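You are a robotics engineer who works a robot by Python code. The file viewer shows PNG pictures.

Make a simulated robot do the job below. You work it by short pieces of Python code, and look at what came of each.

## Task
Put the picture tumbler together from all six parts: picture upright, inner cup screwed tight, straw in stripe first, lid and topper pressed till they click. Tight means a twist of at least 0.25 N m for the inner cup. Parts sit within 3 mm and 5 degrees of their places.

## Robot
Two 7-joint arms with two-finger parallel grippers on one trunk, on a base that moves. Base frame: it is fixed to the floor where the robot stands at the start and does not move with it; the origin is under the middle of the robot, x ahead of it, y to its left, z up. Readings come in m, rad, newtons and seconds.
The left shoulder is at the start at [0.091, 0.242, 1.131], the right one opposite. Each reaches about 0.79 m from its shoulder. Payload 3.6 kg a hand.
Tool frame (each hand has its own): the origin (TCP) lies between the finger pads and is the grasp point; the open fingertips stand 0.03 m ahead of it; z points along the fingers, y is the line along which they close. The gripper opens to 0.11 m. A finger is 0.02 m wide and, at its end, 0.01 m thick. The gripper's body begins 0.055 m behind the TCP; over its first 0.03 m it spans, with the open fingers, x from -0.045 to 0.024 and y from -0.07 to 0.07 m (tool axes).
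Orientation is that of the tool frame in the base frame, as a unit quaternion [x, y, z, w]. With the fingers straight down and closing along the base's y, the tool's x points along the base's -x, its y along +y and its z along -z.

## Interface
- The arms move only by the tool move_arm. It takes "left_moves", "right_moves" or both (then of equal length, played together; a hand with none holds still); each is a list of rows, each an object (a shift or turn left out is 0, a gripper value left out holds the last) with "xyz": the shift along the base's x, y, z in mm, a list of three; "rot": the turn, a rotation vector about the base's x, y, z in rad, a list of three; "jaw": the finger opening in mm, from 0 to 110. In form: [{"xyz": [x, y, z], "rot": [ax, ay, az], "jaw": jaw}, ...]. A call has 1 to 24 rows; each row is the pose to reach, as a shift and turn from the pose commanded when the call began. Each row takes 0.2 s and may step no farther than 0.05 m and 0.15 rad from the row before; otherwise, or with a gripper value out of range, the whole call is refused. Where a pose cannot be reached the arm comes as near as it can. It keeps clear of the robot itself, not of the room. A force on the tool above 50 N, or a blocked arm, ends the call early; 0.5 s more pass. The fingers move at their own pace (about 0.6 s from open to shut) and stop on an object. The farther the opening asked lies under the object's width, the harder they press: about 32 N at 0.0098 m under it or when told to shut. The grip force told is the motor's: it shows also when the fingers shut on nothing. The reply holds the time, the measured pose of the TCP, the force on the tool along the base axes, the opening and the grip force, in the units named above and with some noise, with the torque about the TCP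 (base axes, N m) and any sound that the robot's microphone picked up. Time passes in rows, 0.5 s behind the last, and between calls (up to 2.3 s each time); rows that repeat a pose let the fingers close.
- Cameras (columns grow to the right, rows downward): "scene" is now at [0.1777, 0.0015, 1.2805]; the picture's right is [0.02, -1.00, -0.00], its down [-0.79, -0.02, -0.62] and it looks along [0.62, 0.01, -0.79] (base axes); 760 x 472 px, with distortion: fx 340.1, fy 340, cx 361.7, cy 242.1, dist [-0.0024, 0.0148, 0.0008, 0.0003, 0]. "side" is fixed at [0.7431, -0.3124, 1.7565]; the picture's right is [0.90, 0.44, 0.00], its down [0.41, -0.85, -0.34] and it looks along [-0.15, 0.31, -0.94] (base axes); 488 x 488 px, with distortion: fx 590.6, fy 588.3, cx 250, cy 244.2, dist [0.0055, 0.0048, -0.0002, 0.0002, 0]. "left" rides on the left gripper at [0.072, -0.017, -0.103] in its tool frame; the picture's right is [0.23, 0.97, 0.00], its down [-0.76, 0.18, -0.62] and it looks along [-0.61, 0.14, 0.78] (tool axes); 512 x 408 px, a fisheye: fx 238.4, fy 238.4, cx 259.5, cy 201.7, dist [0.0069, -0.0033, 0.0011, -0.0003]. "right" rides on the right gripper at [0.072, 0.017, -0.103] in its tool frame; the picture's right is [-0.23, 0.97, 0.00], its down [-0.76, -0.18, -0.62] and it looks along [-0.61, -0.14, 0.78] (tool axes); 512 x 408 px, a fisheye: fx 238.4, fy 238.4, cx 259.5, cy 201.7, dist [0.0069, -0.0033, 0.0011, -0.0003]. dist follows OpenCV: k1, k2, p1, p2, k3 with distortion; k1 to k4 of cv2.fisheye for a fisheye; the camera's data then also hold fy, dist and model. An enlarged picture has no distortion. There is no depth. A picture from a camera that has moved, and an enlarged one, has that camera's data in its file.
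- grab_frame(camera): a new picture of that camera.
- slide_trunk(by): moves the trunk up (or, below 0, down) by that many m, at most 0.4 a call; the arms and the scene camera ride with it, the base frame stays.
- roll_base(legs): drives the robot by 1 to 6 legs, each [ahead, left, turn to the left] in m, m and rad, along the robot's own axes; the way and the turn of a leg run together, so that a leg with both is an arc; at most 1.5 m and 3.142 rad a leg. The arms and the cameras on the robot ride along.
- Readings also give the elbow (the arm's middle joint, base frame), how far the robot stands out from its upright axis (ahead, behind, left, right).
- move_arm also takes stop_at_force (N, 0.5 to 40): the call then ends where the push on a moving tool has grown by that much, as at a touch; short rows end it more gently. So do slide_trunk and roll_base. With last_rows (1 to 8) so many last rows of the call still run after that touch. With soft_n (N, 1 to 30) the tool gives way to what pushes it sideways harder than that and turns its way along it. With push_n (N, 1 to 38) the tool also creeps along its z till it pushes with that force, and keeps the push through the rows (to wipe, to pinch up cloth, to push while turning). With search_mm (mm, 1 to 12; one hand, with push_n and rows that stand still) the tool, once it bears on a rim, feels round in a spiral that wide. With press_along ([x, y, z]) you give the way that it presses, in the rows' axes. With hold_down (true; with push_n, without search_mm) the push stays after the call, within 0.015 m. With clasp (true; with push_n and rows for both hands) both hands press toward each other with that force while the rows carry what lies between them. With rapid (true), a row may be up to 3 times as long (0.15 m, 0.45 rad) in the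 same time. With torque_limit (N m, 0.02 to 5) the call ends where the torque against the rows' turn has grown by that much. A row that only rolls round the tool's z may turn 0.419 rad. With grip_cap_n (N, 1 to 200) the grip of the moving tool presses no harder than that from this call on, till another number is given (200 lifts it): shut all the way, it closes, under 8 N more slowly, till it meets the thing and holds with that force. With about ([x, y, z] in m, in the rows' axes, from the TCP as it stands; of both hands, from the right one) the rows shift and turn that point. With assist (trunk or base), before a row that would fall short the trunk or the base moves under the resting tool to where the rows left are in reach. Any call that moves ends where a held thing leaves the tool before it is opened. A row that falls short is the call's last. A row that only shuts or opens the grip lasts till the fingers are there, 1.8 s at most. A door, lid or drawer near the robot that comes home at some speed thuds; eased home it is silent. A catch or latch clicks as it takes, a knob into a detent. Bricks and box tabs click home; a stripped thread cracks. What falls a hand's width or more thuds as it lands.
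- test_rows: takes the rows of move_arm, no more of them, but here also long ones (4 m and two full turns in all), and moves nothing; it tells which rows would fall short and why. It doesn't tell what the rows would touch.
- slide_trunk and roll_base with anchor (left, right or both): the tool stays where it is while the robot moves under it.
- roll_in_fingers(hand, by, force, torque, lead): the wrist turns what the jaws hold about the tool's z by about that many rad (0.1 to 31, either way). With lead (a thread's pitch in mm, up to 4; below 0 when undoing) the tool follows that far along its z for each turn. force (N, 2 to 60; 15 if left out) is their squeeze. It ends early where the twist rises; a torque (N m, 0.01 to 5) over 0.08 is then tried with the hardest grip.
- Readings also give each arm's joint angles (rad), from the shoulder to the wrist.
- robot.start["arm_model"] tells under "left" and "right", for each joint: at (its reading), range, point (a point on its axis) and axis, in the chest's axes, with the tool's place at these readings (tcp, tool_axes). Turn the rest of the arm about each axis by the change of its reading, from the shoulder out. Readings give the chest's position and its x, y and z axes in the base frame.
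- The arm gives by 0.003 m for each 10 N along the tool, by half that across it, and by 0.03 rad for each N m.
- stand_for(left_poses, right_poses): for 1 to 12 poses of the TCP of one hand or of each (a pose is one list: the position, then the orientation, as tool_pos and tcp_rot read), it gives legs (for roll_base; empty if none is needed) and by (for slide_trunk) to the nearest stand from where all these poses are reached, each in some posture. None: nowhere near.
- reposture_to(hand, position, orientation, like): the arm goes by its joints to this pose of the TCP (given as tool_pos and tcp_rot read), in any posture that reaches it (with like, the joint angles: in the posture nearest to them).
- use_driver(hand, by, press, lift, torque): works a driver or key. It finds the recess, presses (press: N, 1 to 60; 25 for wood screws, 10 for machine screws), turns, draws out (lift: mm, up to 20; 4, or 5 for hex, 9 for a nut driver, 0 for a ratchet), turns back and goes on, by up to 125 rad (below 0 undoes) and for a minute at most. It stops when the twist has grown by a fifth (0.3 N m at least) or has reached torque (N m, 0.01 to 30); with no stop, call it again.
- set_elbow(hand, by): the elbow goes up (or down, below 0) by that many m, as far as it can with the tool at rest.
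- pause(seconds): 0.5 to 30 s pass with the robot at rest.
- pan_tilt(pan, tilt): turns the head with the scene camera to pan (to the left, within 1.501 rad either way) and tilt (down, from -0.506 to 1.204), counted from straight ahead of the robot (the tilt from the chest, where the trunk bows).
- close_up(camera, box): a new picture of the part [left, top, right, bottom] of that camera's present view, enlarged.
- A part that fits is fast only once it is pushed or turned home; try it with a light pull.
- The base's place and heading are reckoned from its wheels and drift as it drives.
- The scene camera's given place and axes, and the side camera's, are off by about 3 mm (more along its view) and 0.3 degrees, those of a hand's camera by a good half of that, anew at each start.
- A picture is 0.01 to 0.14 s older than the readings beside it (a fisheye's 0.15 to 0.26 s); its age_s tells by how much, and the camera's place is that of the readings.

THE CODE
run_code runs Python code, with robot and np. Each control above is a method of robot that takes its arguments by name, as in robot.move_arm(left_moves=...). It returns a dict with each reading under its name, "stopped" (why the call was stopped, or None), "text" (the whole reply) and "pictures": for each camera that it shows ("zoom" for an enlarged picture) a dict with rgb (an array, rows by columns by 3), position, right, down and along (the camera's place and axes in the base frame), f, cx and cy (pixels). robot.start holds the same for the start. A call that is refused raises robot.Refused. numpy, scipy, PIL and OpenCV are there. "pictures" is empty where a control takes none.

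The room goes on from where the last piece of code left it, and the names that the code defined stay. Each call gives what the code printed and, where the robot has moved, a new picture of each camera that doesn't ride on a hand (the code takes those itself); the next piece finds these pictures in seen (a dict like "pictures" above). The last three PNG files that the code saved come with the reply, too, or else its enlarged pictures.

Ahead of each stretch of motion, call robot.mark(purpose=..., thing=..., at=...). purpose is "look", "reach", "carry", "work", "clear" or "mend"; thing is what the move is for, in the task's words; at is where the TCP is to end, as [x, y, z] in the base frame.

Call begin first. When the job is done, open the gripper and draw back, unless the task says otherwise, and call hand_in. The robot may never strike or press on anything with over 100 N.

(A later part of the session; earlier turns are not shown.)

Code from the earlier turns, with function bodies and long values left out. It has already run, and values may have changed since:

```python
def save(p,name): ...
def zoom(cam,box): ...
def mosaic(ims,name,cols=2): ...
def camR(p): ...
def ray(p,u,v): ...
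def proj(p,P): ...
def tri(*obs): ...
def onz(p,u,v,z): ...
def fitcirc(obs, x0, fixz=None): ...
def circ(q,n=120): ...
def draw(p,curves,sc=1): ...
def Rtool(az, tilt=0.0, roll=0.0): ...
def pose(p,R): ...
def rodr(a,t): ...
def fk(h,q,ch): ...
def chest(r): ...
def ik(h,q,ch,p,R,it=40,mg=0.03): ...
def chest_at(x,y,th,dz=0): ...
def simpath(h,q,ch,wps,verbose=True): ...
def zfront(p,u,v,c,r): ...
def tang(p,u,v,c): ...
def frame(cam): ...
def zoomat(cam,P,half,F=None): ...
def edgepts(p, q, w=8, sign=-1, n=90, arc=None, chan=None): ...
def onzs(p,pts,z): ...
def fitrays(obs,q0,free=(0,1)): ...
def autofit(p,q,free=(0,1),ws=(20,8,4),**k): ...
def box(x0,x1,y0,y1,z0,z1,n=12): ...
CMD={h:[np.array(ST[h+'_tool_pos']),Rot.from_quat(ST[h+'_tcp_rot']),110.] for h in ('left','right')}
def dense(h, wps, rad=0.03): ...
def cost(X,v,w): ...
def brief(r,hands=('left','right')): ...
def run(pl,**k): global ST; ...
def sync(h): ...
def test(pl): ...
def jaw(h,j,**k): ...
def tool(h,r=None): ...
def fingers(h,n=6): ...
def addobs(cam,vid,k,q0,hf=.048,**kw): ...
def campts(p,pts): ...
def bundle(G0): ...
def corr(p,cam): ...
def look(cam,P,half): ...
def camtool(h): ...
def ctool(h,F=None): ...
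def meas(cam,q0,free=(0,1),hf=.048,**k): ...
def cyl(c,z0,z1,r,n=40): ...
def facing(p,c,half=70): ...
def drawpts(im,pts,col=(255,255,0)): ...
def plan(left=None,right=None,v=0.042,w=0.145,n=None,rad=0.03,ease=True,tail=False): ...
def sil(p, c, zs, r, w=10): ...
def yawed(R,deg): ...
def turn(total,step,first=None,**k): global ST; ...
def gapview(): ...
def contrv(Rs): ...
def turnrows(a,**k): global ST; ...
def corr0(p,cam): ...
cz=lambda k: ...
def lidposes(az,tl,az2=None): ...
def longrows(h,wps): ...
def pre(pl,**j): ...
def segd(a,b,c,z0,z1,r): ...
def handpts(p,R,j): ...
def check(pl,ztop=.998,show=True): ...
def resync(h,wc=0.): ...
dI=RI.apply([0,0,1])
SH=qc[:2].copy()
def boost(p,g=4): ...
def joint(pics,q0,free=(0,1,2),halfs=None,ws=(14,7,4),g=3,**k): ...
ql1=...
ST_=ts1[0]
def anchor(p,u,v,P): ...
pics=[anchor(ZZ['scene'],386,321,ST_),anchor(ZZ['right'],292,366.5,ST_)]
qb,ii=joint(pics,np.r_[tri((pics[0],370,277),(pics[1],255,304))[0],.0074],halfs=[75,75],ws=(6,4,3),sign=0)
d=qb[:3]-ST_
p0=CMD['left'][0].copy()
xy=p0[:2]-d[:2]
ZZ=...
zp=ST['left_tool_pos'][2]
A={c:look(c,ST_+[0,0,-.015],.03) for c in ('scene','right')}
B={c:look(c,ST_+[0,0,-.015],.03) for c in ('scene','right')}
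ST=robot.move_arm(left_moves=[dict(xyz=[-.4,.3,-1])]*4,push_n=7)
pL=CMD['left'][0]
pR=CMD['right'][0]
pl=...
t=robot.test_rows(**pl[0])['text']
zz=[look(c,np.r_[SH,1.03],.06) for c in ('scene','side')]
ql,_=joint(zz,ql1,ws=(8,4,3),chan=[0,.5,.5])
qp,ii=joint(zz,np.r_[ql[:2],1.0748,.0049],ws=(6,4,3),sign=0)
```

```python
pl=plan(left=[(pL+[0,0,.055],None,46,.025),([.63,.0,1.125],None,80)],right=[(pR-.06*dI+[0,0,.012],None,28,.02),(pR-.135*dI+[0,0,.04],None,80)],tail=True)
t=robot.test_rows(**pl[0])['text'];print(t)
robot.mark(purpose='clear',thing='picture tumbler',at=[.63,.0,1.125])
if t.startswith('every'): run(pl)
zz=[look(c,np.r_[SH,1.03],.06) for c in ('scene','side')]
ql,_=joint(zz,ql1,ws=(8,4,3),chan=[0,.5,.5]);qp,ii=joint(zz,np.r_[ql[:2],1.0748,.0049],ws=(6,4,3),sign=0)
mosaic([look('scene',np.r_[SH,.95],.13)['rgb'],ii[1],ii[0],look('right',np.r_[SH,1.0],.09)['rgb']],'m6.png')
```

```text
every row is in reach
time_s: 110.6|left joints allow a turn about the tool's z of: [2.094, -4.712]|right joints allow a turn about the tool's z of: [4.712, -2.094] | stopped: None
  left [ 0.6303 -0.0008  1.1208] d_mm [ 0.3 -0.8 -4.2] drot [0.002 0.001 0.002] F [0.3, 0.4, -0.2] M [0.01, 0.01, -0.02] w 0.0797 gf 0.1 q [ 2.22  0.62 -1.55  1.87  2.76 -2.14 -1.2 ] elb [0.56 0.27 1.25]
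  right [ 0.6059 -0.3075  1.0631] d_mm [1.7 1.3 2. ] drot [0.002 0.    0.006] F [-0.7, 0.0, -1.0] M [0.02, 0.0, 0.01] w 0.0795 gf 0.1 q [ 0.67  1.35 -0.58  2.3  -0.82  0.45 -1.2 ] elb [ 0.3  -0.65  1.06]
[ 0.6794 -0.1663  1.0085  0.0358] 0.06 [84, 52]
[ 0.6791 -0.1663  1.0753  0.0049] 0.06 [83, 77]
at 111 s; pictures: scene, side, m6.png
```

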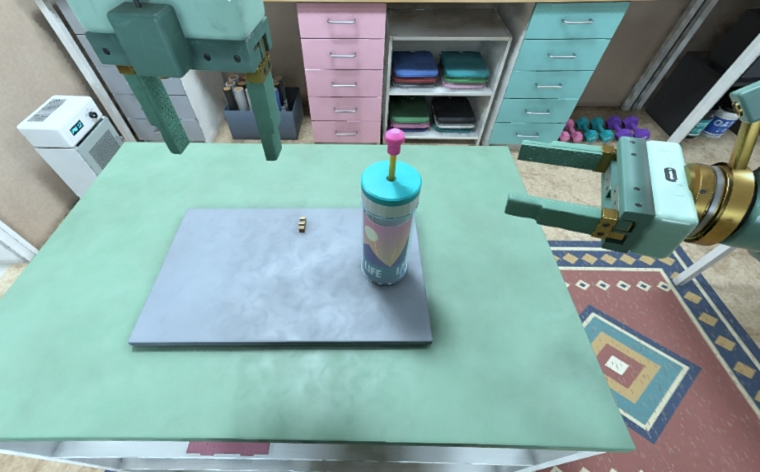

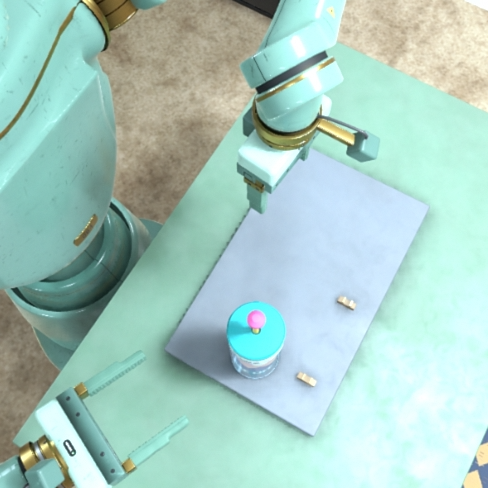

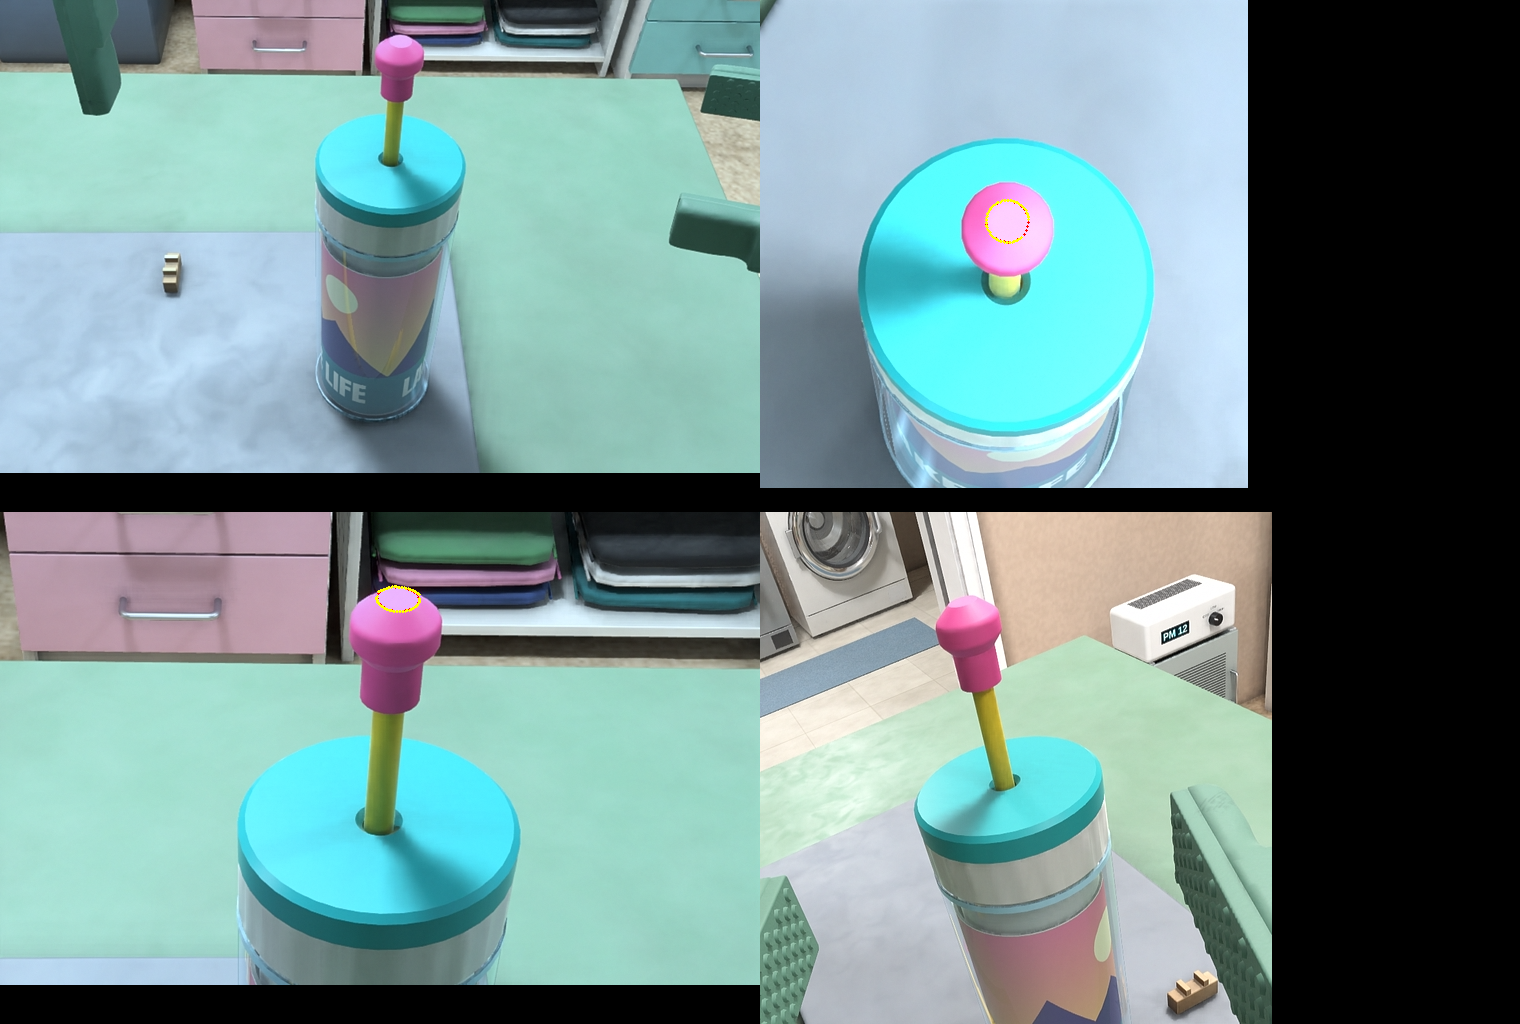

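Request:
hand_in()

```text
Handed in.
```

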